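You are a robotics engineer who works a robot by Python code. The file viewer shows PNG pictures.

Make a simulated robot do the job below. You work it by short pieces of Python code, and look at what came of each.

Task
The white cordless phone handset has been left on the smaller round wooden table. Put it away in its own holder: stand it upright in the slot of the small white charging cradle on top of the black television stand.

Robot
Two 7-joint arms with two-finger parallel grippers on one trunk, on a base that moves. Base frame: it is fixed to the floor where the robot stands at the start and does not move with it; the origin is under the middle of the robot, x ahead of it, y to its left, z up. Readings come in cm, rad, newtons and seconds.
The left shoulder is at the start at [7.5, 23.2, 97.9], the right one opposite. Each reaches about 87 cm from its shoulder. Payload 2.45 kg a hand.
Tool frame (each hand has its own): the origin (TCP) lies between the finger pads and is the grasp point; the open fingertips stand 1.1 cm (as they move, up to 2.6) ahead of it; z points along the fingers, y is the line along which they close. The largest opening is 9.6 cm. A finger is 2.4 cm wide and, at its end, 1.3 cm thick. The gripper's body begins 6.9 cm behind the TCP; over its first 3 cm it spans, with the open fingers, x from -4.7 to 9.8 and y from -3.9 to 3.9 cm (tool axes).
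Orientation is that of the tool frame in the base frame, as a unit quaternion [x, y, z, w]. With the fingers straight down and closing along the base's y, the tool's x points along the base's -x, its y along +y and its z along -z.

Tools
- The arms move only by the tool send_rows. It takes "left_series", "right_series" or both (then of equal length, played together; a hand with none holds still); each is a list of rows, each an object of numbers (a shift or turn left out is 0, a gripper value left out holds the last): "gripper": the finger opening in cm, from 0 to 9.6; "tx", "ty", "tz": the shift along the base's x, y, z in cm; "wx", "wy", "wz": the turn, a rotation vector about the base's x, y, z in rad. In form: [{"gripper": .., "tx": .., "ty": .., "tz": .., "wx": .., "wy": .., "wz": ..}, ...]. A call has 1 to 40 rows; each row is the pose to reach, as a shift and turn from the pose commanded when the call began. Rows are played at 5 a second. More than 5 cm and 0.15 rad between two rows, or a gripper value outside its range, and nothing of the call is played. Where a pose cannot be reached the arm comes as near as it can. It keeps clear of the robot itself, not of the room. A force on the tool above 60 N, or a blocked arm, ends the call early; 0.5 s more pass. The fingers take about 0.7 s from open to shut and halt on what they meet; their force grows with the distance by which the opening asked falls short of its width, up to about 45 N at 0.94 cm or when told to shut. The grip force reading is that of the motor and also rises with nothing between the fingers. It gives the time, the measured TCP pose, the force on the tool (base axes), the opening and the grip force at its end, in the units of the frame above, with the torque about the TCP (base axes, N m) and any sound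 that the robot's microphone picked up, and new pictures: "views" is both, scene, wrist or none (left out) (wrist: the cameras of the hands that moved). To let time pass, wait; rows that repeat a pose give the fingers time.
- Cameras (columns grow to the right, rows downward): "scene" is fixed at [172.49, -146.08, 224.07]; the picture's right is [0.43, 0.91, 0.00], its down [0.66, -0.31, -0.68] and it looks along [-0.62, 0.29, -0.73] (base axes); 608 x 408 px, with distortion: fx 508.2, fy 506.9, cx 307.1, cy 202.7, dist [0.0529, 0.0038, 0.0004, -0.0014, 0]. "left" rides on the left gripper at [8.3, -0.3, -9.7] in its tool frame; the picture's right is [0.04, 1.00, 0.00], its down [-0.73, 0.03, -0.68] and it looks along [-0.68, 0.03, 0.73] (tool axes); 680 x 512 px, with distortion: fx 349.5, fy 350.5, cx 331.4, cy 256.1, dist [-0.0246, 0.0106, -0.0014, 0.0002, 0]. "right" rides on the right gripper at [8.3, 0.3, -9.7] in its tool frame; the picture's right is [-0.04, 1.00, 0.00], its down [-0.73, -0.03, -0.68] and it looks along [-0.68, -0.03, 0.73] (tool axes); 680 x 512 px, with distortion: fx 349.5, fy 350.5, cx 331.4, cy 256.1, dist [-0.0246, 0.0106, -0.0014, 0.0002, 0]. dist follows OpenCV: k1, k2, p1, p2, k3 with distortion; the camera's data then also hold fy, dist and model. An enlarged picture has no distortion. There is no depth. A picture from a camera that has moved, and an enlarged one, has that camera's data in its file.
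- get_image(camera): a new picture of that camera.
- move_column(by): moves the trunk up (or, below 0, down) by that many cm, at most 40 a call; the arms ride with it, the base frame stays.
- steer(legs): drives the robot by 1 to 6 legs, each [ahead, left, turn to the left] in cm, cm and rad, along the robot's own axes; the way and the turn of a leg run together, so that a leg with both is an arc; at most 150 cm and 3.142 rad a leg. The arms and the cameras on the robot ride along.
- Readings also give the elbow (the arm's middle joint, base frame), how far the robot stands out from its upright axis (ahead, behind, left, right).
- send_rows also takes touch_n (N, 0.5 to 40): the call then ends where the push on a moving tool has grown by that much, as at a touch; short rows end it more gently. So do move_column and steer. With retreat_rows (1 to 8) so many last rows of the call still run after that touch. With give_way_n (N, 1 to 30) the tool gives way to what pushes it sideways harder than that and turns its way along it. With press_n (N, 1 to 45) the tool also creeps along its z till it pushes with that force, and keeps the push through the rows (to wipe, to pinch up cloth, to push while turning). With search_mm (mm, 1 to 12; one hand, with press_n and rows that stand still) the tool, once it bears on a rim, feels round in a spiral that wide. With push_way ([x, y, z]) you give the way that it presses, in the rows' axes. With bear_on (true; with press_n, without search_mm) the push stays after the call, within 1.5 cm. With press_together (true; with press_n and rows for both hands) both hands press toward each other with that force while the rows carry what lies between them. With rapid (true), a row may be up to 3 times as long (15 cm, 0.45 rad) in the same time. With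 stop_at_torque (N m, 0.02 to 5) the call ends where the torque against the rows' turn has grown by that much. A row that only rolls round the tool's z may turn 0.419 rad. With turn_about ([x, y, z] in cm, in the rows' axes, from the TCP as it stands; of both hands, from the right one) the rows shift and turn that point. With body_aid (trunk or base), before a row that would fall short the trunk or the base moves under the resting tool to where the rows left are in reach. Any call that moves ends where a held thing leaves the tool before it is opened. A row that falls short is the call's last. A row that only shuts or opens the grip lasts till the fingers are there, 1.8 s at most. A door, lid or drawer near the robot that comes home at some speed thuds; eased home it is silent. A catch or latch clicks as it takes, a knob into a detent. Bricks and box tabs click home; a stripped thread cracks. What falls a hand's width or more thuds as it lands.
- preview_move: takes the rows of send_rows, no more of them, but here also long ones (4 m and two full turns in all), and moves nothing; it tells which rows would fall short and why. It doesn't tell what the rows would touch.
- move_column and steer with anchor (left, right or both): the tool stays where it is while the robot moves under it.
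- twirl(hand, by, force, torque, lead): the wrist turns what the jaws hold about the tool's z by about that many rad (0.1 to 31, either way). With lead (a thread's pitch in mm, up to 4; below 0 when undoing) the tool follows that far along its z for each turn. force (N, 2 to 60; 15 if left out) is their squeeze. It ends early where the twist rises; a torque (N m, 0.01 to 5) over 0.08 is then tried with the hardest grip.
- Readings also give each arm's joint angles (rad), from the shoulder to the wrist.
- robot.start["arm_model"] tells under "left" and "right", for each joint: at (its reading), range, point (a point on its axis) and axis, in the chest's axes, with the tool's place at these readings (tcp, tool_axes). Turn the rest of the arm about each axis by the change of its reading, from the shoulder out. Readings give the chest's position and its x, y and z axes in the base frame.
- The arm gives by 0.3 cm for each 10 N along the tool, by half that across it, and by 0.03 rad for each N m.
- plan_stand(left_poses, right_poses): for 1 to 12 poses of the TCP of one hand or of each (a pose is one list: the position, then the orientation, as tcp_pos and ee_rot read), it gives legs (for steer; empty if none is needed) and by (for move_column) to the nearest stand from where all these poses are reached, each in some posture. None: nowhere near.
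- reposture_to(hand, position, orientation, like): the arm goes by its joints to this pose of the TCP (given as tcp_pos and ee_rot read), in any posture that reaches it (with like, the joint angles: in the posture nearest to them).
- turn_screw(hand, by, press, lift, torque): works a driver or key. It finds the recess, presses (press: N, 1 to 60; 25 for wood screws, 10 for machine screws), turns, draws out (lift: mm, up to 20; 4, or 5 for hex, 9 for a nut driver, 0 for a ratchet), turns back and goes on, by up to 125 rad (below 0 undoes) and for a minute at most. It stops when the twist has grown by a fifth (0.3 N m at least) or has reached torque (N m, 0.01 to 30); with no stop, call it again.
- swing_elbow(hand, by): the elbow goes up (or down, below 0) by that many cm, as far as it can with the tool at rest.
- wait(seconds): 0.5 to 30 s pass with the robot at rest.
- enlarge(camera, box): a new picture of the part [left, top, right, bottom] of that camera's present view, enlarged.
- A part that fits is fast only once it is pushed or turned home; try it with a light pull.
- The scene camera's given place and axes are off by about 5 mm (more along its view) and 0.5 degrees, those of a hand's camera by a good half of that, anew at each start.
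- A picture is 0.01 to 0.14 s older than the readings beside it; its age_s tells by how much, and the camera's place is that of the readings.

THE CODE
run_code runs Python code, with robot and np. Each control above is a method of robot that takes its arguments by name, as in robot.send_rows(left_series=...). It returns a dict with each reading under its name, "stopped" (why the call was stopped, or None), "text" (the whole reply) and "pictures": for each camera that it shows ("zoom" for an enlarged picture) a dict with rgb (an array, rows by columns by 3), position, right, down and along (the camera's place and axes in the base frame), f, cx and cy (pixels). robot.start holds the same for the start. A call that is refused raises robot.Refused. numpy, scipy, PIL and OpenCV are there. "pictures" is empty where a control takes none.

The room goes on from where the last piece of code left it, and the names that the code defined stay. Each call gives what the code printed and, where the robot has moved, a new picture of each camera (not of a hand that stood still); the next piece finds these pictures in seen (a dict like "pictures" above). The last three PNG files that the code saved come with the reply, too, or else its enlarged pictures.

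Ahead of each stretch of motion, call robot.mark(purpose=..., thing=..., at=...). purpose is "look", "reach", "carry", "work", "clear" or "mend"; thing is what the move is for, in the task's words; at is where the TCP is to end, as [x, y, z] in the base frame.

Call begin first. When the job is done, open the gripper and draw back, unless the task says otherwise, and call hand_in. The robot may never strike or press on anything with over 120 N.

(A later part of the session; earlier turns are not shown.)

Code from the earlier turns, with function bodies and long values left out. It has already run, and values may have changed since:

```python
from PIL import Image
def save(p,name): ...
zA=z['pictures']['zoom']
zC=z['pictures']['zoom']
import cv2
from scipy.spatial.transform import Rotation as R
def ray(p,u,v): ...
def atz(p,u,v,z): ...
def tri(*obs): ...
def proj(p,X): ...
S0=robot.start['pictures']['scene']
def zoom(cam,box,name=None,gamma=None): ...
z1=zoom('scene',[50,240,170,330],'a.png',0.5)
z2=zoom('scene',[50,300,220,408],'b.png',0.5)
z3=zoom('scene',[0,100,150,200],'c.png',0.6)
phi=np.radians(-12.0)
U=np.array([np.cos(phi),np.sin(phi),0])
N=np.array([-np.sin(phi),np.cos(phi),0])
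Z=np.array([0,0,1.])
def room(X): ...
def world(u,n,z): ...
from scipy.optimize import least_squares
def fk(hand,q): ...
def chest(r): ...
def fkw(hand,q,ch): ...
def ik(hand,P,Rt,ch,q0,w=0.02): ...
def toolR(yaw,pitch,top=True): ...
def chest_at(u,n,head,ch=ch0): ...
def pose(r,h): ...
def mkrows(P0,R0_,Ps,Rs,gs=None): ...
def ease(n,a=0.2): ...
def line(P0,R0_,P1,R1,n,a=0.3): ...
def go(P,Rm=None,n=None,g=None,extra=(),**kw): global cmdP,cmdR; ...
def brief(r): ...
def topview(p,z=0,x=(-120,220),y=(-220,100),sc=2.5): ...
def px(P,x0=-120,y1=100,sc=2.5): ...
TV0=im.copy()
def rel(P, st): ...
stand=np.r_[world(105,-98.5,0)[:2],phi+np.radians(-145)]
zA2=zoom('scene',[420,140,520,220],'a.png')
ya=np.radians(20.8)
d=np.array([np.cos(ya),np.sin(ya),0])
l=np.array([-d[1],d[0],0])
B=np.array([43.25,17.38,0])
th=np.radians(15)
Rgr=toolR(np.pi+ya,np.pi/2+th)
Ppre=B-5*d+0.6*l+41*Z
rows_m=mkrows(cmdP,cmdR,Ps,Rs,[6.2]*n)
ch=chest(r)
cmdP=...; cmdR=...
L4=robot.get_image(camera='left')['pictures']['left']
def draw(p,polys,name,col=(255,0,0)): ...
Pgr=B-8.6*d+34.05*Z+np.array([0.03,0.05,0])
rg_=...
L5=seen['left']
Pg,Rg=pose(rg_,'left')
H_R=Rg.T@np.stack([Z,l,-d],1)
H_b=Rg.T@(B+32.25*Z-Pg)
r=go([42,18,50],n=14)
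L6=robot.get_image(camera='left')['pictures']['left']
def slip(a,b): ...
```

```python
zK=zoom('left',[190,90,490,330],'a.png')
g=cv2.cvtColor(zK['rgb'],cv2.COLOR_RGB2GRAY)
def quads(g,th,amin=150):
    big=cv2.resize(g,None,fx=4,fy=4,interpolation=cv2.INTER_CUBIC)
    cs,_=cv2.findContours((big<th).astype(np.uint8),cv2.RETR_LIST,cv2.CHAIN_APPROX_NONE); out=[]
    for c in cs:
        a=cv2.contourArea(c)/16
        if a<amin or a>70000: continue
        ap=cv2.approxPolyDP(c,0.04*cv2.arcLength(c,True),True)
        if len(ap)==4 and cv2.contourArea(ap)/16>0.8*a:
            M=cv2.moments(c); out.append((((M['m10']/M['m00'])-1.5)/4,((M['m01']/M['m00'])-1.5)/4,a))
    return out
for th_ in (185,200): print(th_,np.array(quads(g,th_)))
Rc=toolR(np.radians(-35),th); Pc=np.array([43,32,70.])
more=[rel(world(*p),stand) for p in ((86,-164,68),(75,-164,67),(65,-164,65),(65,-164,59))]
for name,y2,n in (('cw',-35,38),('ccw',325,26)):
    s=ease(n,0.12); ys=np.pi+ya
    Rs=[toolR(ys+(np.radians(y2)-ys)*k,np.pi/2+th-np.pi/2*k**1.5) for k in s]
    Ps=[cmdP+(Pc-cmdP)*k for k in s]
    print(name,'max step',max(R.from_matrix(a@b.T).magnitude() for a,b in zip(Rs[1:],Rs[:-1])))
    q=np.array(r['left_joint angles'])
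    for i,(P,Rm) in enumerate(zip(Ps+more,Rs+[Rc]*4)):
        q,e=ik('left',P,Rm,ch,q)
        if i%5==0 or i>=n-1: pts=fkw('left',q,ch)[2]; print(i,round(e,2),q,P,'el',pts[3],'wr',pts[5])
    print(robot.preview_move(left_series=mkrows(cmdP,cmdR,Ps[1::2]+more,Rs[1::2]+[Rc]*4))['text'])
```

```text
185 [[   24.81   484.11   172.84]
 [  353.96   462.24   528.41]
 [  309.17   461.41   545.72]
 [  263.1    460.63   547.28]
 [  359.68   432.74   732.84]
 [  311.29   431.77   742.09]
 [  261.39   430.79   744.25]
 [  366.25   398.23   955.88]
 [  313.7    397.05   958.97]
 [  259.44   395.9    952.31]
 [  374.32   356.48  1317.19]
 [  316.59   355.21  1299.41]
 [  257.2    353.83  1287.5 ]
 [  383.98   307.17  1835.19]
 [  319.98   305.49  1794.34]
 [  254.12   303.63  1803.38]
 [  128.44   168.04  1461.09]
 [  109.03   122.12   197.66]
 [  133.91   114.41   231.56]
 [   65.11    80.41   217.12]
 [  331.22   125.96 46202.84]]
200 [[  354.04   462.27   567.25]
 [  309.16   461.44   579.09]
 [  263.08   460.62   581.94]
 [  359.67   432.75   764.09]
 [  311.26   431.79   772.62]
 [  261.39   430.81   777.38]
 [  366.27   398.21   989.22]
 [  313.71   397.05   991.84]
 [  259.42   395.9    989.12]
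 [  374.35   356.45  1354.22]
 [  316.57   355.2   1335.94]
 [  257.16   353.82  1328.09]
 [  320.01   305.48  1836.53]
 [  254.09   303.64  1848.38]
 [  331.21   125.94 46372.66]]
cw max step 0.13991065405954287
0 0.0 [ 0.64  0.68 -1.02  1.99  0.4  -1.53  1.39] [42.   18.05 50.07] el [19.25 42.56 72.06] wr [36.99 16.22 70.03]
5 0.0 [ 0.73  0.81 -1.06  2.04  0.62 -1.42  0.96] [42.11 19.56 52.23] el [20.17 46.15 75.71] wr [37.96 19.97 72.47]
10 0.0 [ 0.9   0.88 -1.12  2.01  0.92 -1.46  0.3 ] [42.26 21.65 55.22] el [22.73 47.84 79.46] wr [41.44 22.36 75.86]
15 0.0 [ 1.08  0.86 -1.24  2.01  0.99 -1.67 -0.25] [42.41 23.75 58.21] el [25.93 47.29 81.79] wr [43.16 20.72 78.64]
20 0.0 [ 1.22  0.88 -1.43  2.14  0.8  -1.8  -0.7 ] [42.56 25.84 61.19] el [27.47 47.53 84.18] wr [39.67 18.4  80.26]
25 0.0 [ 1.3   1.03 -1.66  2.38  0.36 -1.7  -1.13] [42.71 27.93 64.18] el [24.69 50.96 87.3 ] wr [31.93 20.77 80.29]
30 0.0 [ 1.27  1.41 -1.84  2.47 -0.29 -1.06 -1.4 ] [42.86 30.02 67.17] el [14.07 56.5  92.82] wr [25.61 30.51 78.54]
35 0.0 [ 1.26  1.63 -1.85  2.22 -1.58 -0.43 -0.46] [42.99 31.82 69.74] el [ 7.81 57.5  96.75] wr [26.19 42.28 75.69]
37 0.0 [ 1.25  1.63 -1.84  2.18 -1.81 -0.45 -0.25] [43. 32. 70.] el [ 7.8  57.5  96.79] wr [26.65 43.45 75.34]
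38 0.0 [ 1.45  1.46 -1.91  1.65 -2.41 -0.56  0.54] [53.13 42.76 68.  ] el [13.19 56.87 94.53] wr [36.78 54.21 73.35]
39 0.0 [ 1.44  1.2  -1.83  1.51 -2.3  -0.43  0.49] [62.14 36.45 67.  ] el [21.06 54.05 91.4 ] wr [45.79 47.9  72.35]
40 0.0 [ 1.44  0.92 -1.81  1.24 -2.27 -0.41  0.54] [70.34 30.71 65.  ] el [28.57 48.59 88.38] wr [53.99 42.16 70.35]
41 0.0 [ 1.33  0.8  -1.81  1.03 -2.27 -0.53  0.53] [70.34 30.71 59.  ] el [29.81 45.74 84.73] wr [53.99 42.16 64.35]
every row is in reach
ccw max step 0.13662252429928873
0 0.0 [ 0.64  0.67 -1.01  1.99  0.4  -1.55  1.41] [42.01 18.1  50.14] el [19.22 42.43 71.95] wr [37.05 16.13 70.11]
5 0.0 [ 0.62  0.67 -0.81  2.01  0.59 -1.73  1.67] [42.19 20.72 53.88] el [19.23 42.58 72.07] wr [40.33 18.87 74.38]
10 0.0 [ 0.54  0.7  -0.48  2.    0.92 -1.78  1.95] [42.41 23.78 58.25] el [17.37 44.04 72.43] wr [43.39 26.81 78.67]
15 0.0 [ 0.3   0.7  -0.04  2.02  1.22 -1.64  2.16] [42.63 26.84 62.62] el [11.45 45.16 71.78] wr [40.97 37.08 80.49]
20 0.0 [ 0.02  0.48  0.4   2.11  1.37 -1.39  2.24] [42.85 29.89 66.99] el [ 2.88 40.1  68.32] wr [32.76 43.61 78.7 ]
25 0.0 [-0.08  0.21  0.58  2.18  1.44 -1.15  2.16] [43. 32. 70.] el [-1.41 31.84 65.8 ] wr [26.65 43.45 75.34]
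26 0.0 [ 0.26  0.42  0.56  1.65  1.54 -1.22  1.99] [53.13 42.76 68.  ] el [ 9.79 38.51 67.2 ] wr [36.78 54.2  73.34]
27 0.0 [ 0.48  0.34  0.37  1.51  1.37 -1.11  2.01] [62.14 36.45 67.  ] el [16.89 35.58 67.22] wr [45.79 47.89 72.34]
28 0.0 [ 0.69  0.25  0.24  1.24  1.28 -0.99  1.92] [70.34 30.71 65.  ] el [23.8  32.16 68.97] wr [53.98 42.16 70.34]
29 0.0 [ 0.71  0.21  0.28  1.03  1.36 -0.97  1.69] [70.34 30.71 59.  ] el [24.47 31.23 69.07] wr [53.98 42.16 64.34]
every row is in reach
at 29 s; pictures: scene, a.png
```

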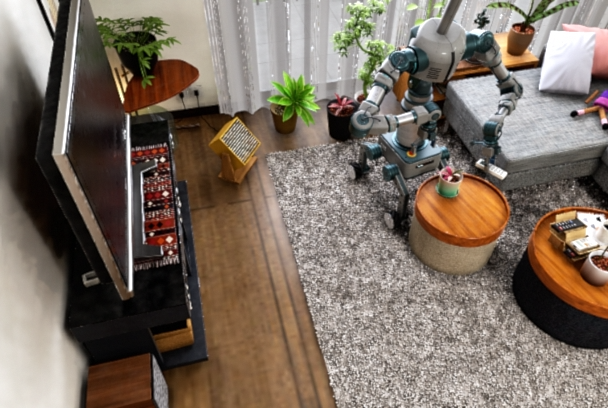

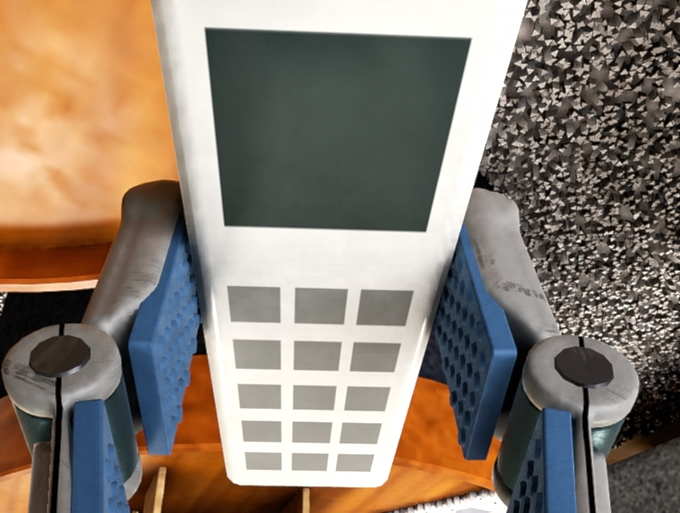

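```python
Q=np.array(quads(g,185))[1:16,:2]
Pt,Rt=pose(r,'left')
def res(p):
    Rh=Rt@H_R@R.from_rotvec(p[:3]).as_matrix(); o=Pt+Rt@p[3:6]
    X=np.array([o+Rh@np.array([1.1,(1-j)*p[6],p[8]+i*p[7]]) for i in range(5) for j in range(3)])
    e=list((proj(zK,X)-Q).ravel())
    # silhouette: bottom edge and both long edges (edge radius about 0.3)
    for (u,v),c,ax in (((309,486.3),[0.8,0,0.3],1),((151,0),[0.8,-1.92,0],2),((526,0),[0.8,1.92,0],2),((224,460),[0.8,-1.92,0],2),((394,460),[0.8,1.92,0],2)):
        oo,dd=ray(zK,u,v); nn=np.cross(dd,Rh[:,ax]); nn/=np.linalg.norm(nn); e.append(20*(abs((o+Rh@c-oo)@nn)-0.3))
    return e
s_=least_squares(res,np.r_[0,0,0,H_b,1.1,1.65,1.65]); print(np.degrees(s_.x[:3]),s_.x[3:],s_.fun)
H_R2=H_R@R.from_rotvec(s_.x[:3]).as_matrix(); H_b2=s_.x[3:6]
print('tool pitch for upright',np.degrees(np.arctan2(-H_R2[2,2],H_R2[0,2])),np.degrees(np.arctan2(-H_R[2,2],H_R[0,2])),H_R2.round(4).tolist())
n=28; s=ease(n,0.15); ys=np.pi+ya
Rs=[toolR(ys+(np.radians(325)-ys)*k,np.pi/2+th-np.pi/2*k**1.5) for k in s]
Ps=[cmdP+(Pc-cmdP)*k for k in s]
robot.mark(purpose='carry',thing='white cordless phone handset',at=[float(v) for v in world(65,-164,60).round(1)])
r=robot.send_rows(left_series=mkrows(cmdP,cmdR,Ps,Rs)); brief(r)
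if r['stopped'] is None: cmdP,cmdR=Pc.copy(),Rs[-1].copy()
else: cmdP,cmdR=pose(r,'left')
print(slip(L5,robot.get_image(camera='left')['pictures']['left']))
```

```text
[-0.   -0.43  0.74] [-8.05  0.02  4.14  1.17  1.67  1.85] [ 0.46  0.09 -0.29  0.08  0.05  0.02  0.36 -0.01 -0.39 -0.01  0.14 -0.02  0.37 -0.2  -0.44 -0.17  0.19 -0.17  0.13  0.32 -0.52  0.22  0.16  0.22 -0.08 -0.18
 -0.52 -0.17  0.5   0.   -0.   -0.02 -0.33 -0.04  0.39]
tool pitch for upright 14.379619807498617 14.81070456897629 [[-0.2484, -0.0011, 0.9687], [0.0099, 0.9999, 0.0037], [-0.9686, 0.0106, -0.2483]]
stopped None
time_s 34.6
left_tcp_pos [42.95, 32.19, 70.01]
left_ee_rot [0.757, -0.236, 0.582, 0.184]
left_force [0.1, 0.1, -0.9]
left_torque [0.0, 0.0, 0.01]
left_opening 4.39
left_grip_force 45.1
left_joint angles [-0.108, 0.222, 0.564, 2.168, 1.47, -1.108, 2.131]
left_elbow [-2.52, 32.28, 66.42]
right_tcp_pos [32.96, -19.05, 68.0]
right_elbow [26.03, -49.89, 86.27]
robot x, y, heading [-0.43, 0.02, 0.002]
stands out [47.2, 27.5, 50.1, 57.0]
chest position [5.95, 0.05, 99.45]
[(0, 0, 0.98), (0, 0, 0.98)]
at 35 s; pictures: scene, left
```

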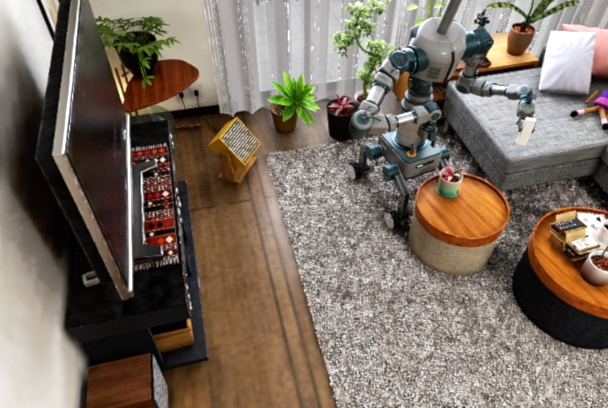

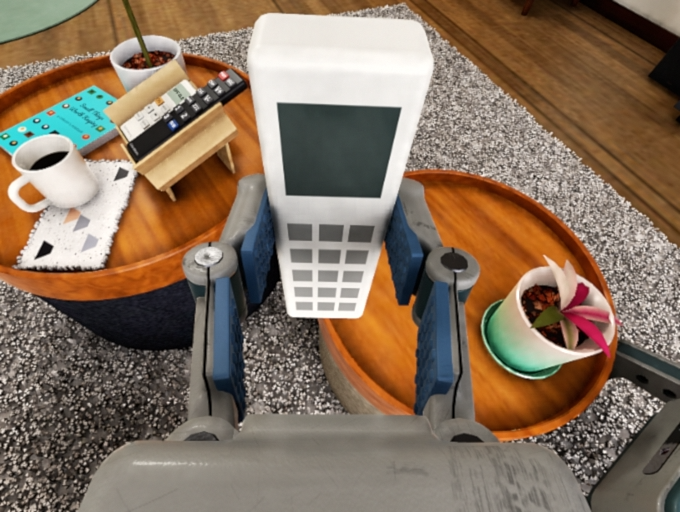

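```python
L7=seen['left']
zM=zoom('left',[470,0,680,160],'a.png',0.55)
for nm,(u,v) in dict(leg=(524,14),wall1=(583,4),wall2=(665,52),spk1=(649,78),spk2=(679,94),st=(676,122)).items(): print(nm,room(atz(L7,u,v,0)))
def arc(p,leg,n=12):
    out=[]
    for k in np.linspace(0,1,n+1)[1:]:
        a,b,t=np.array(leg)*k
        if abs(t)<1e-6: dx,dy=a,b
        else: dx=(a*np.sin(t)-b*(1-np.cos(t)))/t; dy=(a*(1-np.cos(t))+b*np.sin(t))/t
        c,s_=np.cos(p[2]),np.sin(p[2]); out.append(np.array([p[0]+c*dx-s_*dy,p[1]+s_*dx+c*dy,p[2]+t]))
    return out
def leg_to(p,g):
    dx,dy,_=rel([g[0],g[1],0],p); t=g[2]-p[2]
    if abs(t)<1e-6: return [float(dx),float(dy),0.]
    M=np.array([[np.sin(t),-(1-np.cos(t))],[1-np.cos(t),np.sin(t)]])/t
    a,b=np.linalg.solve(M,[dx,dy]); return [float(a),float(b),float(t)]
p0=np.array(r['robot x, y, heading'])
way=[np.array([-13,-7,0.]),np.array([-6,-52,-0.2]),np.array([62,-80,-0.9]),np.r_[world(112,-80,0)[:2],-2.1],stand]
legs=[];p=p0;path=[]
for w in way: lg=leg_to(p,w); legs.append(lg); path+=arc(p,lg,8); p=w
print(np.array(legs))
im=TV0.copy(); im2=topview(L7); m=im.sum(2)==0; im[m]=im2[m]
def tf(p,q): return R.from_rotvec([0,0,p[2]]).apply([q[0],q[1],0])[:2]+p[:2]
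for p in path:
    cv2.polylines(im,[np.array([px(tf(p,q)) for q in ((27.5,26),(27.5,-26),(-27.5,-26),(-27.5,26))])],True,(255,0,0),1)
    cv2.circle(im,px(tf(p,(45,31))),4,(0,255,0),-1); cv2.circle(im,px(tf(p,(28,-55))),4,(255,0,255),-1)
cv2.circle(im,px((46.4,2.5)),int(23.2*2.5),(255,255,0),2)
cv2.polylines(im,[np.array([px(world(u,n_,0)) for u,n_ in ((83,-127),(83,-172),(-44,-172),(-44,-127))])],True,(255,255,0),2)
cv2.line(im,px(world(80,-147,0)),px(world(-40,-147,0)),(255,255,255),3)
Image.fromarray(im).save('b.png')
```

```text
leg [ 176.1 -128.4    0. ]
wall1 [ 176.1 -169.2    0. ]
wall2 [ 124.  -170.5    0. ]
spk1 [ 110.2 -143.9    0. ]
spk2 [  97.  -146.4    0. ]
st [  83.9 -128.2    0. ]
[[-12.58  -7.01  -0.  ]
 [ 11.48 -44.15  -0.2 ]
 [ 74.11  11.91  -0.7 ]
 [ 25.15  31.15  -1.2 ]
 [ 19.35   5.52  -0.64]]
at 35 s; pictures: a.png, b.png
```

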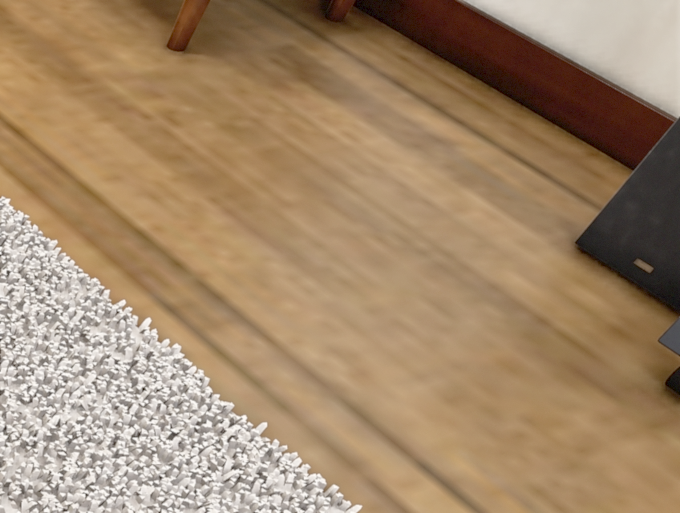

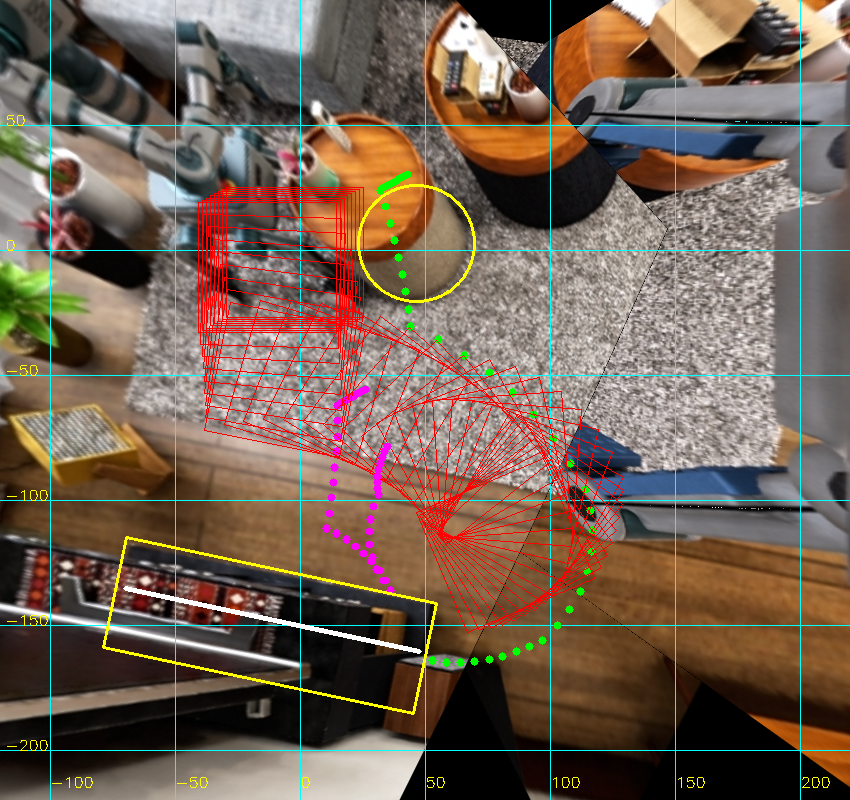

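```python
def base(r): return np.array(r['robot x, y, heading'],float)
def drive(ways):
    global cmdP,cmdR,r
    p=base(r); pb=p.copy(); legs=[]
    for w in ways: legs.append(leg_to(p,w)); p=np.array(w)
    r=robot.steer(legs=legs); print(np.array(legs)); brief(r)
    cmdP,cmdR=pose(r,'left')
robot.mark(purpose='carry',thing='white cordless phone handset',at=[float(v) for v in world(65,-164,60).round(1)])
drive([[-13,-7,0.],[-7,-57,-0.2]])
print(slip(L5,robot.get_image(camera='left')['pictures']['left']))
```

```text
[[-12.58  -7.01  -0.  ]
 [ 10.98 -49.23  -0.2 ]]
stopped None
time_s 39.1
left_tcp_pos [41.56, -34.76, 70.14]
left_ee_rot [0.728, -0.311, 0.562, 0.239]
left_force [0.2, 0.3, -1.0]
left_torque [-0.03, 0.01, 0.01]
left_opening 4.39
left_grip_force 44.1
left_joint angles [-0.099, 0.241, 0.6, 2.108, 1.541, -1.124, 2.093]
left_elbow [-2.3, -24.41, 66.1]
right_tcp_pos [21.48, -82.89, 67.96]
right_elbow [10.98, -110.03, 85.73]
robot x, y, heading [-7.11, -57.3, -0.206]
stands out [47.2, 31.4, 49.8, 57.6]
chest position [-1.67, -61.48, 98.81]
[(0, 0, 0.99), (0, 0, 0.96)]
at 39 s; pictures: scene, right, left
```

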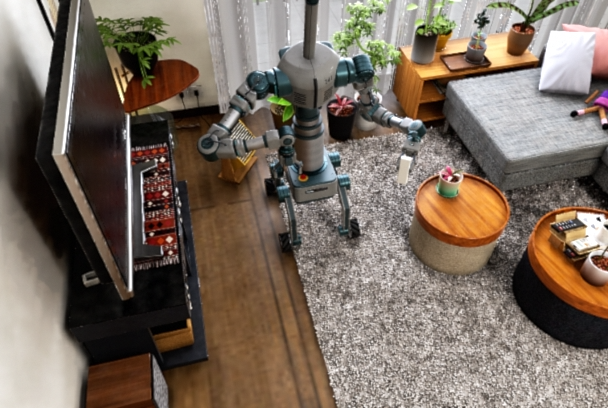

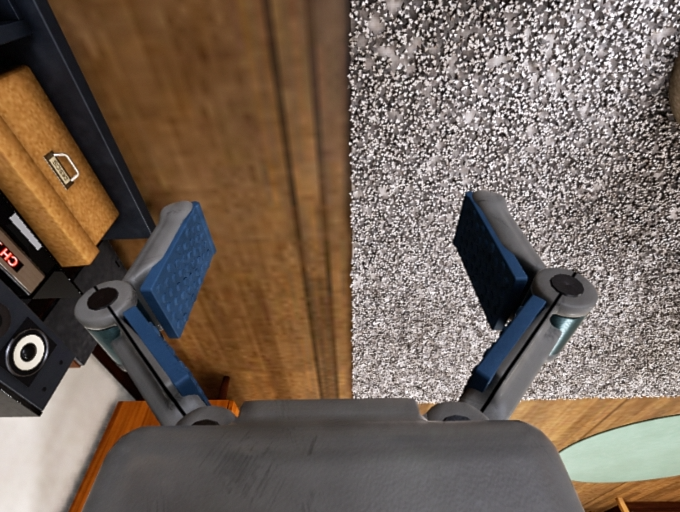

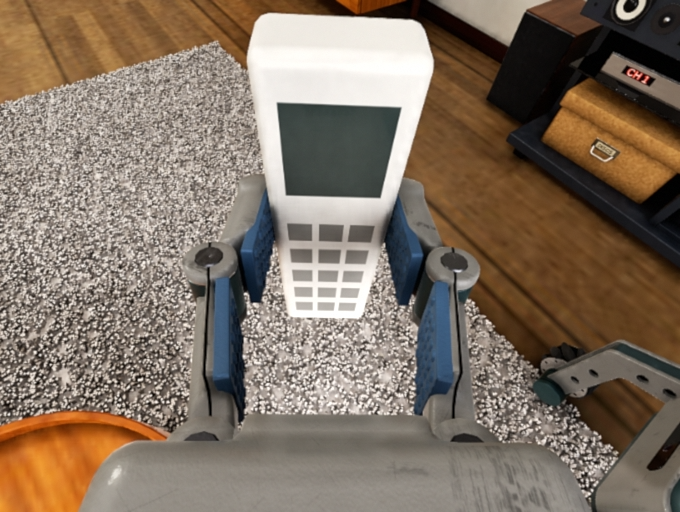

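```python
R8=seen['right'];L8=seen['left'];S8=seen['scene']
print(r['chest axes'])
print('rug',[room(atz(R8,u,v,1.4)) for u,v in ((350,5),(350,200),(352,395))],[room(atz(L8,u,v,1.4)) for u,v in ((217,41),(480,310),(615,450))])
zN=zoom('left',[460,0,680,190],'a.png',0.5)
zO=zoom('scene',[250,170,380,265],'b.png',0.7)
print('plate corner',room(tri((L8,506,139),(R8,152,238))[0]),tri((L8,506,139),(R8,152,238)),room(tri((L8,506,139),(zM,657,340))[0]),room(tri((L8,506,139),(z2,560,222))[0]))
print('speaker',room(atz(L8,486,99,0)),room(atz(L8,522,122,0)),'skirting',room(atz(L8,500,62,0)))
print('wheels',rel(atz(S8,285,251,0),base(r)),rel(atz(S8,357,238,1.4),base(r)))
```

```text
[[0.9452, -0.1859, -0.2683], [0.2012, 0.9791, 0.0305], [0.2571, -0.0828, 0.9628]]
rug [array([ 39.4, -73.2,   1.4]), array([ 80.9, -73.1,   1.4]), array([189.9, -71.9,   1.4])] [array([200.5, -70.9,   1.4]), array([ 49. , -73.8,   1.4]), array([ 11.5, -74.4,   1.4])]
plate corner [  88.2 -126.7    4.7] (array([  59.94, -142.24,    4.73]), [0.63, 0.63]) [  88.  -126.7    4.2] [  85.6 -125.5    6.6]
speaker [ 110.9 -144.4    0. ] [  93.7 -145.5    0. ] skirting [ 126.7 -170.8    0. ]
wheels [ 22.48 -22.05   0.  ] [23.87 19.12  1.4 ]
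at 39 s; pictures: a.png, b.png
```

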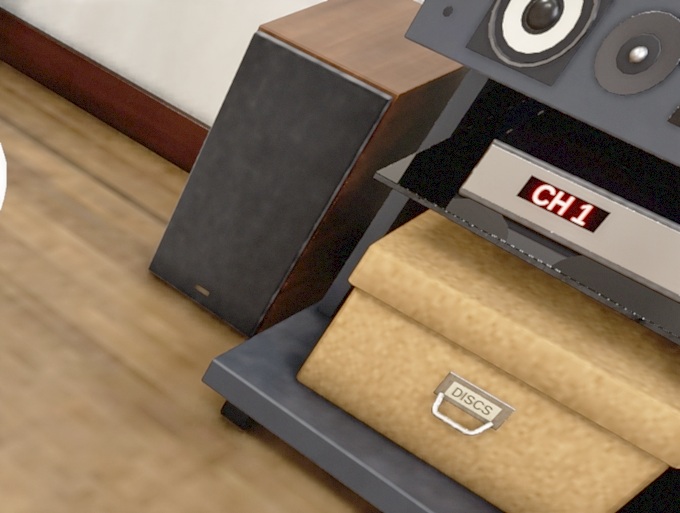

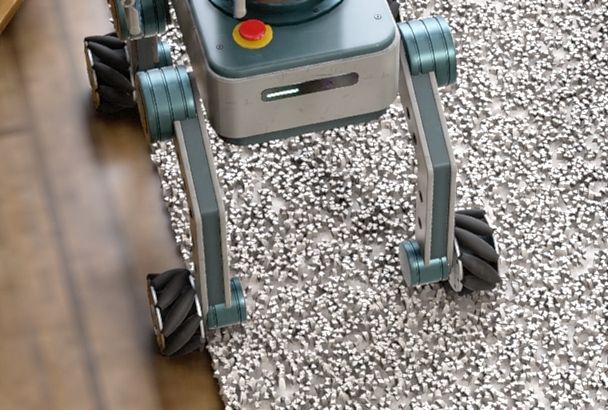

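```python
def corr(p,x):
    q=dict(p); Rm=R.from_rotvec(x[:3])
    for k in ('right','down','along'): q[k]=Rm.apply(np.array(p[k]))
    q['position']=p['position']+x[3:6]; return q
known=[([42.35,16.18,46.2],(zA,381,167)),([43.35,14.0,31.3],(zA,333,283)),(B+2.1*l+33.3*Z,(zA2,375,249)),([35.13,9.15,44.31],(zA2,274,154))]
shared=[((z2,564,234),[(zN,202,380),(zM,657,340),(R8,153,238)]),((z2,371,368),[(zN,259,29)]),((z2,367,208),[(zN,391,98)]),((z2,500,80),[(zN,405,38)]),((z2,560,222),[(zN,214,358)]),((z2,512,171),[(zN,298,377),(R8,118,214)])]
def res(x):
    e=list(x[:3]/0.01)+list(x[3:6]/0.6)
    for X,(p,u,v) in known:
        o,dd=ray(corr(p,x),u,v); e+=list(np.cross(dd,np.array(X)-o)/0.4)
    for i,((p,u,v),oth) in enumerate(shared):
        X=x[6+3*i:9+3*i]
        o,dd=ray(corr(p,x),u,v); e+=list(np.cross(dd,X-o)/0.3)
        for ob in oth: o,dd=ray(*ob); e+=list(np.cross(dd,X-o)/0.8)
    return e
x0=np.r_[np.zeros(6),np.concatenate([tri(a,*b)[0] for a,b in shared])]
s_=least_squares(res,x0); XS=s_.x[:6]; print(np.degrees(XS[:3]),XS[3:],s_.cost); print([room(X) for X in s_.x[6:].reshape(-1,3)])
c1,c2,c3,cC=[corr(p,XS) for p in (z1,z2,z3,zC)]
for z in (50,52,54):
    print(z,'stand back',room(atz(c2,68,113,z)),'front',room(atz(c2,483,29,z)),'far',room(atz(corr(S0,XS),171,113,z)))
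    print('  cradle base',room(atz(c1,197,213,z)),'top',room(atz(c1,179,157,z+3.5)),room(atz(c1,187,197,z+3.5)),room(atz(c1,246,173,z+3.5)))
    for dz in (5,10):
        print('  TV low',dz,room(atz(c1,360,271,z+dz)),room(atz(c1,408,258,z+dz)),'bulge',room(atz(c1,262,197,z+dz+3)))
stand=np.r_[world(118,-105,0)[:2],phi+np.radians(-150)]
way=[np.array([72,-86,-0.9]),stand]
p=base(r)
for w in way:
    lg=leg_to(p,w); print('leg',np.round(lg,2))
    for q in arc(p,lg,6): print([room(np.r_[tf(q,c),0])[:2] for c in ((0,0),(27.5,23),(27.5,-23),(46,30),(28,-57),(36,-19))])
    p=w
```

```text
[ 0.28 -0.41 -0.06] [0.15 0.01 0.05] 2.7924919953028073
[array([  87.1, -124.8,    5.7]), array([ 110.5, -143.9,   31.2]), array([  92.1, -143.8,   31.2]), array([  86.5, -126.8,   42.8]), array([  86.7, -124.9,    8.4]), array([  78.6, -130.1,    8.5])]
50 stand back [  84.8 -170.1   50. ] front [  84.3 -127.4   50. ] far [ -41.  -126.7   50. ]
  cradle base [  67.3 -165.2   50. ] top [  63.5 -165.9   53.5] [  68.  -164.9   53.5] [  66.6 -160.    53.5]
  TV low 5 [  80.2 -149.8   55. ] [  79.8 -145.9   55. ] bulge [  72.9 -157.2   58. ]
  TV low 10 [  83.7 -148.5   60. ] [  83.3 -144.7   60. ] bulge [  76.7 -155.7   63. ]
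52 stand back [  86.1 -169.4   52. ] front [  85.6 -127.1   52. ] far [ -38.2 -126.4   52. ]
  cradle base [  68.8 -164.5   52. ] top [  65.1 -165.2   55.5] [  69.6 -164.3   55.5] [  68.1 -159.4   55.5]
  TV low 5 [  81.6 -149.3   57. ] [  81.2 -145.4   57. ] bulge [  74.4 -156.6   60. ]
  TV low 10 [  85.1 -148.    62. ] [  84.7 -144.3   62. ] bulge [  78.2 -155.1   65. ]
54 stand back [  87.4 -168.6   54. ] front [  86.9 -126.9   54. ] far [ -35.5 -126.2   54. ]
  cradle base [  70.3 -163.8   54. ] top [  66.7 -164.5   57.5] [  71.1 -163.6   57.5] [  69.7 -158.8   57.5]
  TV low 5 [  83.  -148.8   59. ] [  82.6 -144.9   59. ] bulge [  76. -156.   62.]
  TV low 10 [  86.5 -147.5   64. ] [  86.1 -143.8   64. ] bulge [  79.8 -154.5   67. ]
leg [84.07 17.48 -0.69]
[array([ 19.1, -55.4]), array([ 49. , -35.6]), array([ 43.9, -81.3]), array([ 68.2, -30.7]), array([  40.5, -115.2]), array([ 52.7, -78.3])]
[array([ 33.4, -54.9]), array([ 65.4, -38.7]), array([ 55. , -83.5]), array([ 85., -36.]), array([  47.8, -116.7]), array([ 64.2, -81.5])]
[array([ 47.7, -56. ]), array([ 81.3, -43.6]), array([ 65.8, -87. ]), array([101.1, -43.3]), array([  54.8, -119.1]), array([ 75.1, -86.1])]
[array([ 61.7, -58.8]), array([ 96.5, -50.4]), array([ 76.1, -91.6]), array([116.2, -52.3]), array([  61.5, -122.3]), array([ 85.5, -91.8])]
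[array([ 75.3, -63.2]), array([110.9, -58.9]), array([ 85.9, -97.5]), array([130.2, -63.1]), array([  67.8, -126.3]), array([ 95.2, -98.7])]
[array([ 88.3, -69.2]), array([124.2, -68.9]), array([  94.9, -104.4]), array([142.9, -75.3]), array([  73.6, -130.9]), array([ 104. , -106.7])]
leg [39.01 38.23 -1.93]
[array([ 97.3, -69.8]), array([131.4, -81. ]), array([  92.4, -105.4]), array([147.2, -92.9]), array([  63.9, -123.8]), array([ 100.3, -110.4])]
[array([105.7, -73.3]), array([134.5, -94.7]), array([  89.8, -105.5]), array([ 145.7, -111. ]), array([  56.9, -114. ]), array([  95.7, -112.8])]
[array([112.5, -79.3]), array([ 133.2, -108.6]), array([  87.3, -104.8]), array([ 138.6, -127.7]), array([  53.4, -102.5]), array([  90.6, -113.6])]
[array([117.1, -87.1]), array([ 127.4, -121.5]), array([  85.1, -103.3]), array([ 126.6, -141.2]), array([ 53.7, -90.4]), array([  85.5, -112.7])]
[array([119., -96.]), array([ 118. , -131.8]), array([  83.6, -101.3]), array([ 110.9, -150.3]), array([ 57.8, -79.1]), array([  80.9, -110.3])]
[array([ 118., -105.]), array([ 105.7, -138.7]), array([ 82.7, -98.8]), array([  93.2, -154. ]), array([ 65.3, -69.6]), array([  77.3, -106.5])]
at 39 s; pictures: none, as the robot has not moved
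```

```python
robot.mark(purpose='carry',thing='white cordless phone handset',at=[float(v) for v in world(69.5,-161.5,62).round(1)])
drive([np.array([76,-84,-0.9]),stand])
print(r['chest axes'], room(r['left_tcp_pos']))
L9=robot.get_image(camera='left')['pictures']['left']
print(slip(L5,L9))
Image.fromarray((255*(L9['rgb']/255.)**0.55).astype(np.uint8)).save('a.png')
```

```text
[[86.47 21.36 -0.69]
 [42.61 34.41 -1.93]]
stopped None
time_s 48.4
left_tcp_pos [68.25, -170.81, 69.91]
left_ee_rot [0.102, 0.783, 0.077, -0.609]
left_force [-0.7, -0.2, -1.3]
left_torque [0.0, -0.06, 0.0]
left_opening 4.39
left_grip_force 44.9
left_joint angles [-0.108, 0.225, 0.569, 2.199, 1.463, -1.107, 2.154]
left_elbow [110.85, -155.71, 66.03]
right_tcp_pos [59.97, -119.38, 67.85]
right_elbow [56.33, -87.33, 87.1]
robot x, y, heading [97.62, -125.9, -2.787]
stands out [47.1, 31.3, 50.1, 57.1]
chest position [91.96, -128.25, 98.35]
[[-0.9038, -0.333, -0.2688], [0.3465, -0.938, -0.0032], [-0.2511, -0.096, 0.9632]] [ 102.3 -152.9   69.9]
[(0, 0, 0.95), (0, 0, 0.94)]
at 48 s; pictures: scene, right, left, a.png
```

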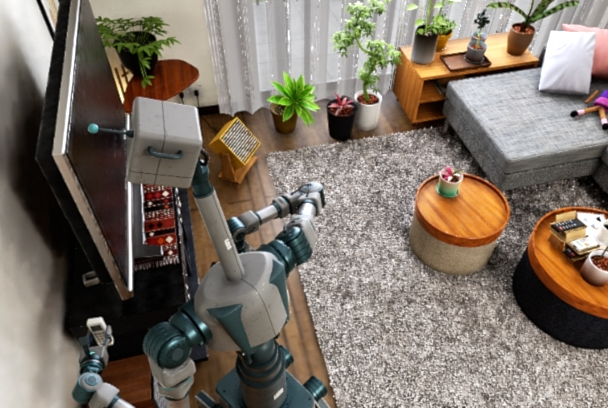

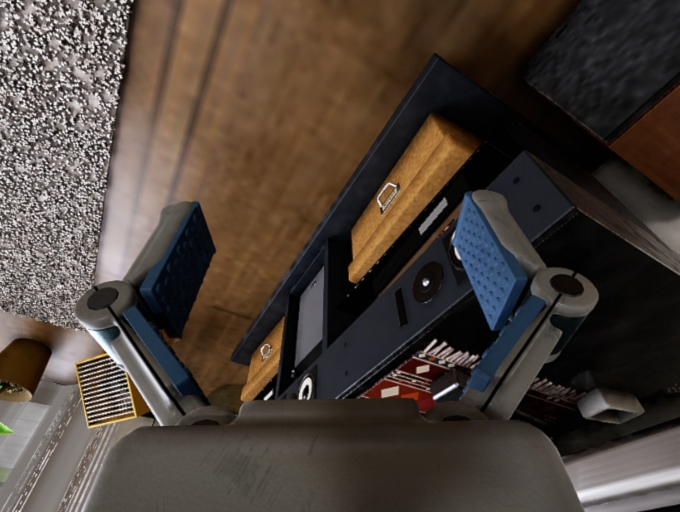

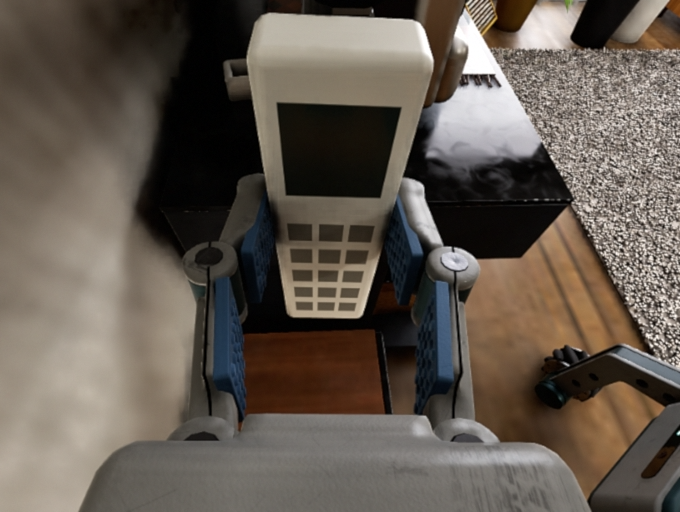

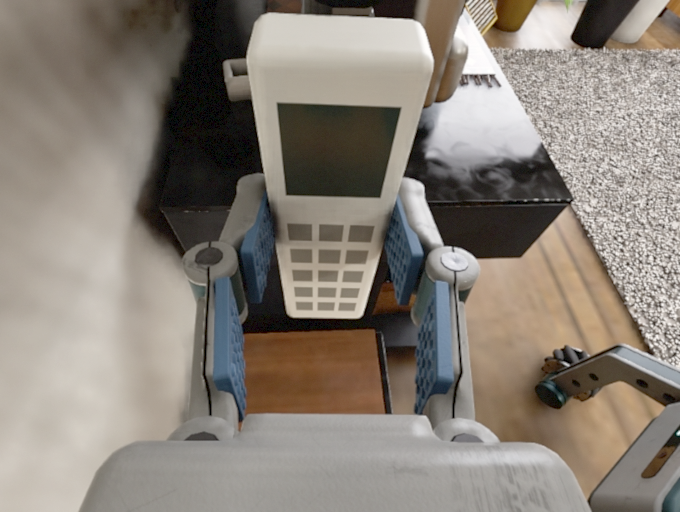

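```python
R9=seen['right']
zR=zoom('right',[560,365,670,445],'a.png',0.6)
zL9=zoom('left',[195,40,295,115],'b.png',0.6)
zR2=zoom('right',[480,340,680,512],'c.png',0.5)
```

```text
at 48 s; pictures: a.png, b.png, c.png
```

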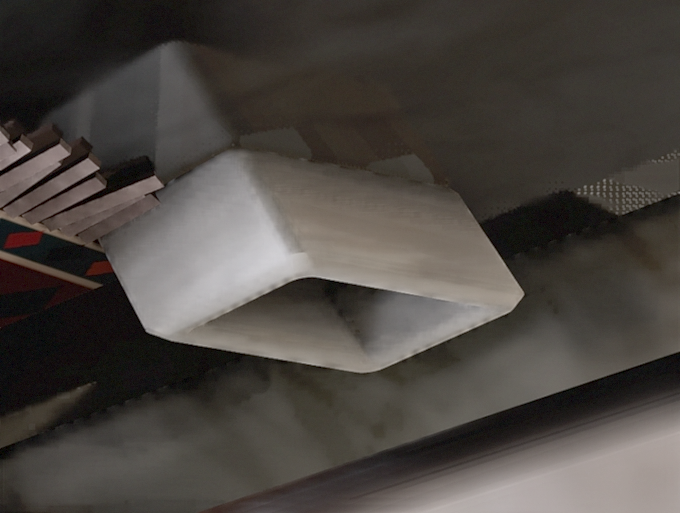

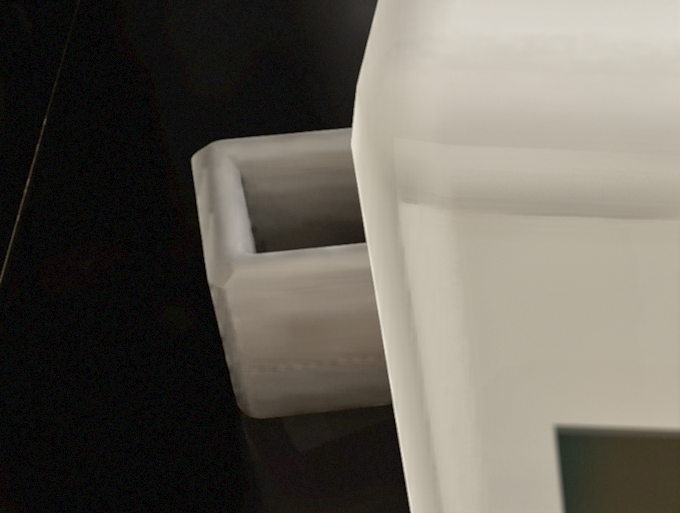

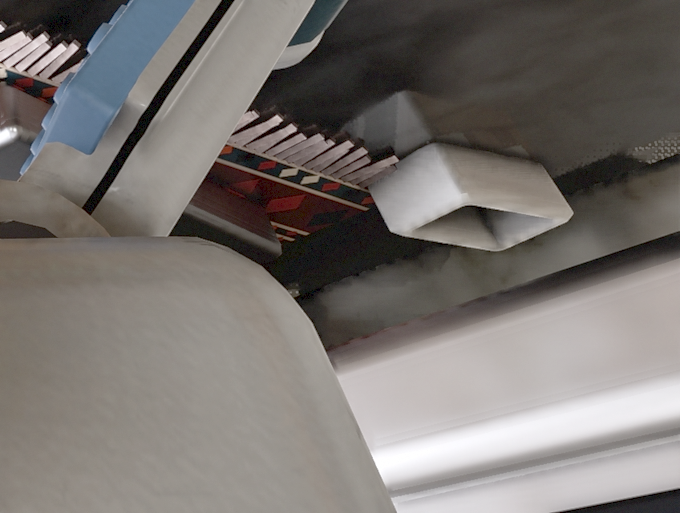

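```python
def rm(X): X=np.array(X); return np.array([X@U,X@N,X[2]]).round(2)
def T(*o): X,e=tri(*o); return rm(X),e
print('top -u-n',T((zR,370,375),(zL9,190,143)),'top +u-n',T((zR,526,303),(zL9,212,280)),'bot +u-n',T((zR,457,189),(zL9,245,420)))
print('stand front corner',T((R9,576,207),(L9,573,201)),'back',T((L9,160,208),(c2,68,113)),'slab low',T((R9,524,150),(L9,521,257)))
# edges: (picture, pixel list, axis, signs along a(u), b(n), z)
E=[(zR,[(185,343),(350,370.5)],1,(-1,0,1)),(zR,[(395,364),(500,316.5)],0,(0,-1,1)),(zR,[(464,200),(518,285)],2,(1,-1,0)),(zR,[(106,252),(141,322)],2,(-1,1,0)),
   (zR,[(260,152),(440,185)],1,(1,0,-1)),(zR,[(170,183),(218,156)],0,(0,1,-1)),
   (zL9,[(220,139.5),(345,128)],1,(-1,0,1)),(zL9,[(192.5,170),(206,270)],0,(0,-1,1)),(zL9,[(213,300),(236,397)],2,(1,-1,0)),(zL9,[(270,417),(385,405)],1,(1,0,-1)),
   (cC,[(192,166),(285,135)],1,(-1,0,1)),(cC,[(178,185),(189,248)],0,(0,-1,1)),(cC,[(230,293),(345,253.5)],1,(1,0,-1))]
def crad(x):
    a=phi+x[2]; A=np.array([[np.cos(a),-np.sin(a),0],[np.sin(a),np.cos(a),0],[0,0,1]]); return world(x[0],x[1],(x[3]+x[4])/2),A,np.array([x[5],x[6],x[4]-x[3]])/2
def cres(x,E,rr=0.4):
    c,A,h=crad(x); e=[]
    for p,pts,ax,sg in E:
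        X=c+A@(np.array(sg)*(h-rr))
        for u,v in pts:
            o,dd=ray(p,u,v)
            if p is cC: o=o+x[7]*p['right']+x[8]*p['down']
            nn=np.cross(dd,A[:,ax]); nn/=np.linalg.norm(nn)
            if nn@(X-c)<0: nn=-nn
            e.append(((o-X)@nn-rr)/0.05)
    return e+[x[7]/0.7,x[8]/0.7]
s_=least_squares(cres,[67,-161,0,52,56,4.5,6.7,0,0],args=(E,)); XC=s_.x; print(XC,np.degrees(XC[2]),s_.fun)
zT=zoom('left',[400,0,520,130],'a.png',0.6)
zT2=zoom('left',[240,0,440,60],'b.png',0.4)
zS=zoom('scene',[40,250,200,408],'c.png',0.6)
print('TV corner',T((L9,425,107),(c1,362,271)),T((L9,446,100),(c1,402,260)))
print('stand end edge',rm(atz(L9,162,208,XC[3])),rm(atz(L9,571,201,XC[3])))
```

```text
top -u-n (array([  65.78, -164.56,   56.8 ]), [0.04, 0.04]) top +u-n (array([  70.  , -163.64,   56.74]), [0.07, 0.07]) bot +u-n (array([  70.12, -163.6 ,   54.11]), [0.04, 0.04])
stand front corner (array([  86.25, -126.25,   53.66]), [0.18, 0.18]) back (array([  87.  , -168.64,   53.63]), [0.22, 0.22]) slab low (array([  86.16, -126.41,   42.82]), [0.09, 0.09])
[  67.24 -160.76    0.21   53.98   56.9     4.63    6.93    0.28   -0.38] 11.883386125791382 [-0.14  0.22  0.68  0.41  0.07 -0.63 -0.04  0.57 -0.67 -0.29 -0.44 -0.3  -0.75 -0.75 -0.    0.3  -0.09 -0.34  0.62  0.86  0.24  0.06 -0.68  0.73  0.16  0.17
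  0.4  -0.55]
TV corner (array([  88.97, -146.33,   66.77]), [0.48, 0.48]) (array([  87.33, -143.93,   65.71]), [0.08, 0.08])
stand end edge [  87.11 -168.12   53.98] [  86.32 -126.76   53.98]
at 48 s; pictures: a.png, b.png, c.png
```

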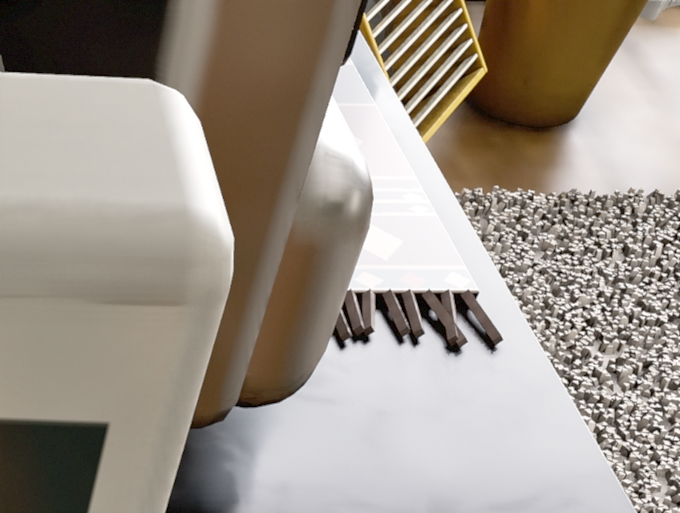

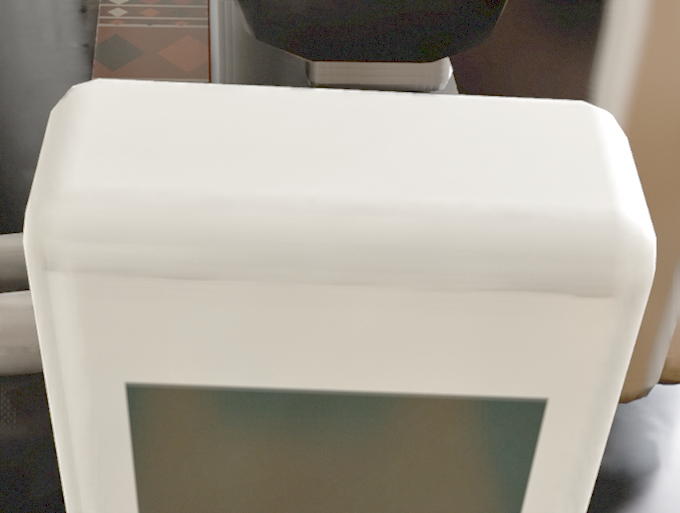

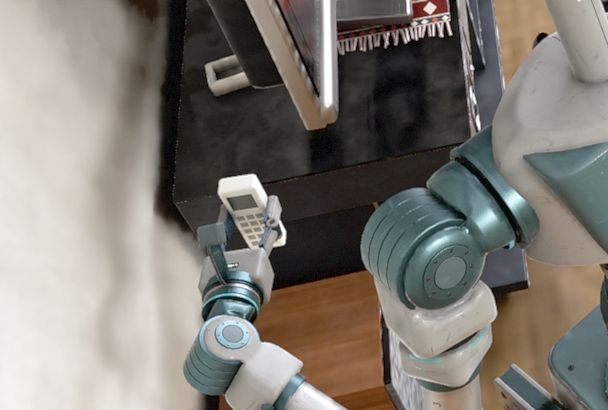

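```python
zT3=zoom('left',[290,0,420,30],'a.png',0.4)
zC2=zoom('scene',[75,255,135,305],'b.png',0.45)
zHd=zoom('scene',[60,310,150,408],'c.png',0.6)
print(rm(L9['position']),rm(R9['position']))
for uv in ((238,0),(253,33),(308,60),(380,62),(450,58),(490,33),(505,0)):
    o,dd=ray(zT2,*uv); print(uv,[rm(o+dd*(u-o@U)/(dd@U)) for u in (80,70,60,40)])
for uv in ((355,250),(370,262),(410,265),(485,245),(226,0)):
    print(uv,[rm(atz(cC,*uv,z)) for z in (64,66,68,70,72)])
print('TV from below')
for uv in ((330,348),(680,232),(340,370),(680,255),(385,495),(680,410),(570,512),(680,486)):
    o,dd=ray(zR2,*uv); print(uv,[rm(o+dd*(n_-o@N)/(dd@N)) for n_ in (-144,-148,-154)])
print('frame back edge',[rm(o+dd*(87-o@U)/(dd@U)) for o,dd in (ray(zT,168,0),ray(zT,157,75),ray(zT,362,0))])
```

```text
[ 109.71 -153.42   80.28] [  90.67 -100.14   77.55]
(238, 0) [array([  80.  , -153.59,   69.55]), array([  70.  , -153.64,   65.94]), array([  60.  , -153.69,   62.33]), array([  40. , -153.8,   55.1])]
(253, 33) [array([  80.  , -153.27,   68.95]), array([  70.  , -153.22,   65.14]), array([  60.  , -153.17,   61.33]), array([  40.  , -153.06,   53.7 ])]
(308, 60) [array([  80.  , -152.06,   68.47]), array([  70.  , -151.6 ,   64.49]), array([  60.  , -151.14,   60.51]), array([  40.  , -150.22,   52.56])]
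(380, 62) [array([  80.  , -150.46,   68.46]), array([  70.  , -149.46,   64.48]), array([  60.  , -148.46,   60.5 ]), array([  40.  , -146.47,   52.55])]
(450, 58) [array([  80.  , -148.91,   68.57]), array([  70.  , -147.39,   64.63]), array([  60.  , -145.87,   60.69]), array([  40.  , -142.83,   52.81])]
(490, 33) [array([  80.  , -148.1 ,   69.07]), array([  70.  , -146.3 ,   65.29]), array([  60.  , -144.51,   61.52]), array([  40.  , -140.93,   53.97])]
(505, 0) [array([  80.  , -147.87,   69.68]), array([  70.  , -146.01,   66.11]), array([  60.  , -144.14,   62.55]), array([  40.  , -140.4 ,   55.41])]
(355, 250) [array([  76.98, -155.69,   64.  ]), array([  78.51, -155.09,   66.  ]), array([  80.04, -154.48,   68.  ]), array([  81.56, -153.87,   70.  ]), array([  83.09, -153.26,   72.  ])]
(370, 262) [array([  77.64, -155.14,   64.  ]), array([  79.16, -154.54,   66.  ]), array([  80.68, -153.94,   68.  ]), array([  82.2 , -153.34,   70.  ]), array([  83.72, -152.74,   72.  ])]
(410, 265) [array([  78.1 , -153.72,   64.  ]), array([  79.62, -153.14,   66.  ]), array([  81.13, -152.55,   68.  ]), array([  82.64, -151.97,   70.  ]), array([  84.16, -151.39,   72.  ])]
(485, 245) [array([  77.82, -151.08,   64.  ]), array([  79.33, -150.53,   66.  ]), array([  80.85, -149.98,   68.  ]), array([  82.37, -149.43,   70.  ]), array([  83.88, -148.88,   72.  ])]
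(226, 0) [array([  64.16, -160.88,   64.  ]), array([  65.85, -160.21,   66.  ]), array([  67.53, -159.54,   68.  ]), array([  69.22, -158.86,   70.  ]), array([  70.91, -158.19,   72.  ])]
TV from below
(330, 348) [array([  66.6 , -144.  ,   64.57]), array([  64.41, -148.  ,   63.38]), array([  61.11, -154.  ,   61.61])]
(680, 232) [array([  78.7, -144. ,   64.5]), array([  77.6 , -148.  ,   63.31]), array([  75.97, -154.  ,   61.53])]
(340, 370) [array([  66.61, -144.  ,   65.31]), array([  64.42, -148.  ,   64.19]), array([  61.12, -154.  ,   62.52])]
(680, 255) [array([  78.32, -144.  ,   65.06]), array([  77.19, -148.  ,   63.92]), array([  75.5 , -154.  ,   62.21])]
(385, 495) [array([  66.26, -144.  ,   69.09]), array([  64.03, -148.  ,   68.32]), array([  60.69, -154.  ,   67.17])]
(680, 410) [array([  75.89, -144.  ,   68.66]), array([  74.54, -148.  ,   67.84]), array([  72.52, -154.  ,   66.63])]
(570, 512) [array([  71.62, -144.  ,   70.43]), array([  69.88, -148.  ,   69.78]), array([  67.27, -154.  ,   68.81])]
(680, 486) [array([  74.77, -144.  ,   70.32]), array([  73.32, -148.  ,   69.66]), array([  71.14, -154.  ,   68.67])]
frame back edge [array([  87.  , -147.52,   71.76]), array([  87.  , -147.45,   70.78]), array([  87.  , -144.68,   71.82])]
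at 48 s; pictures: a.png, b.png, c.png
```

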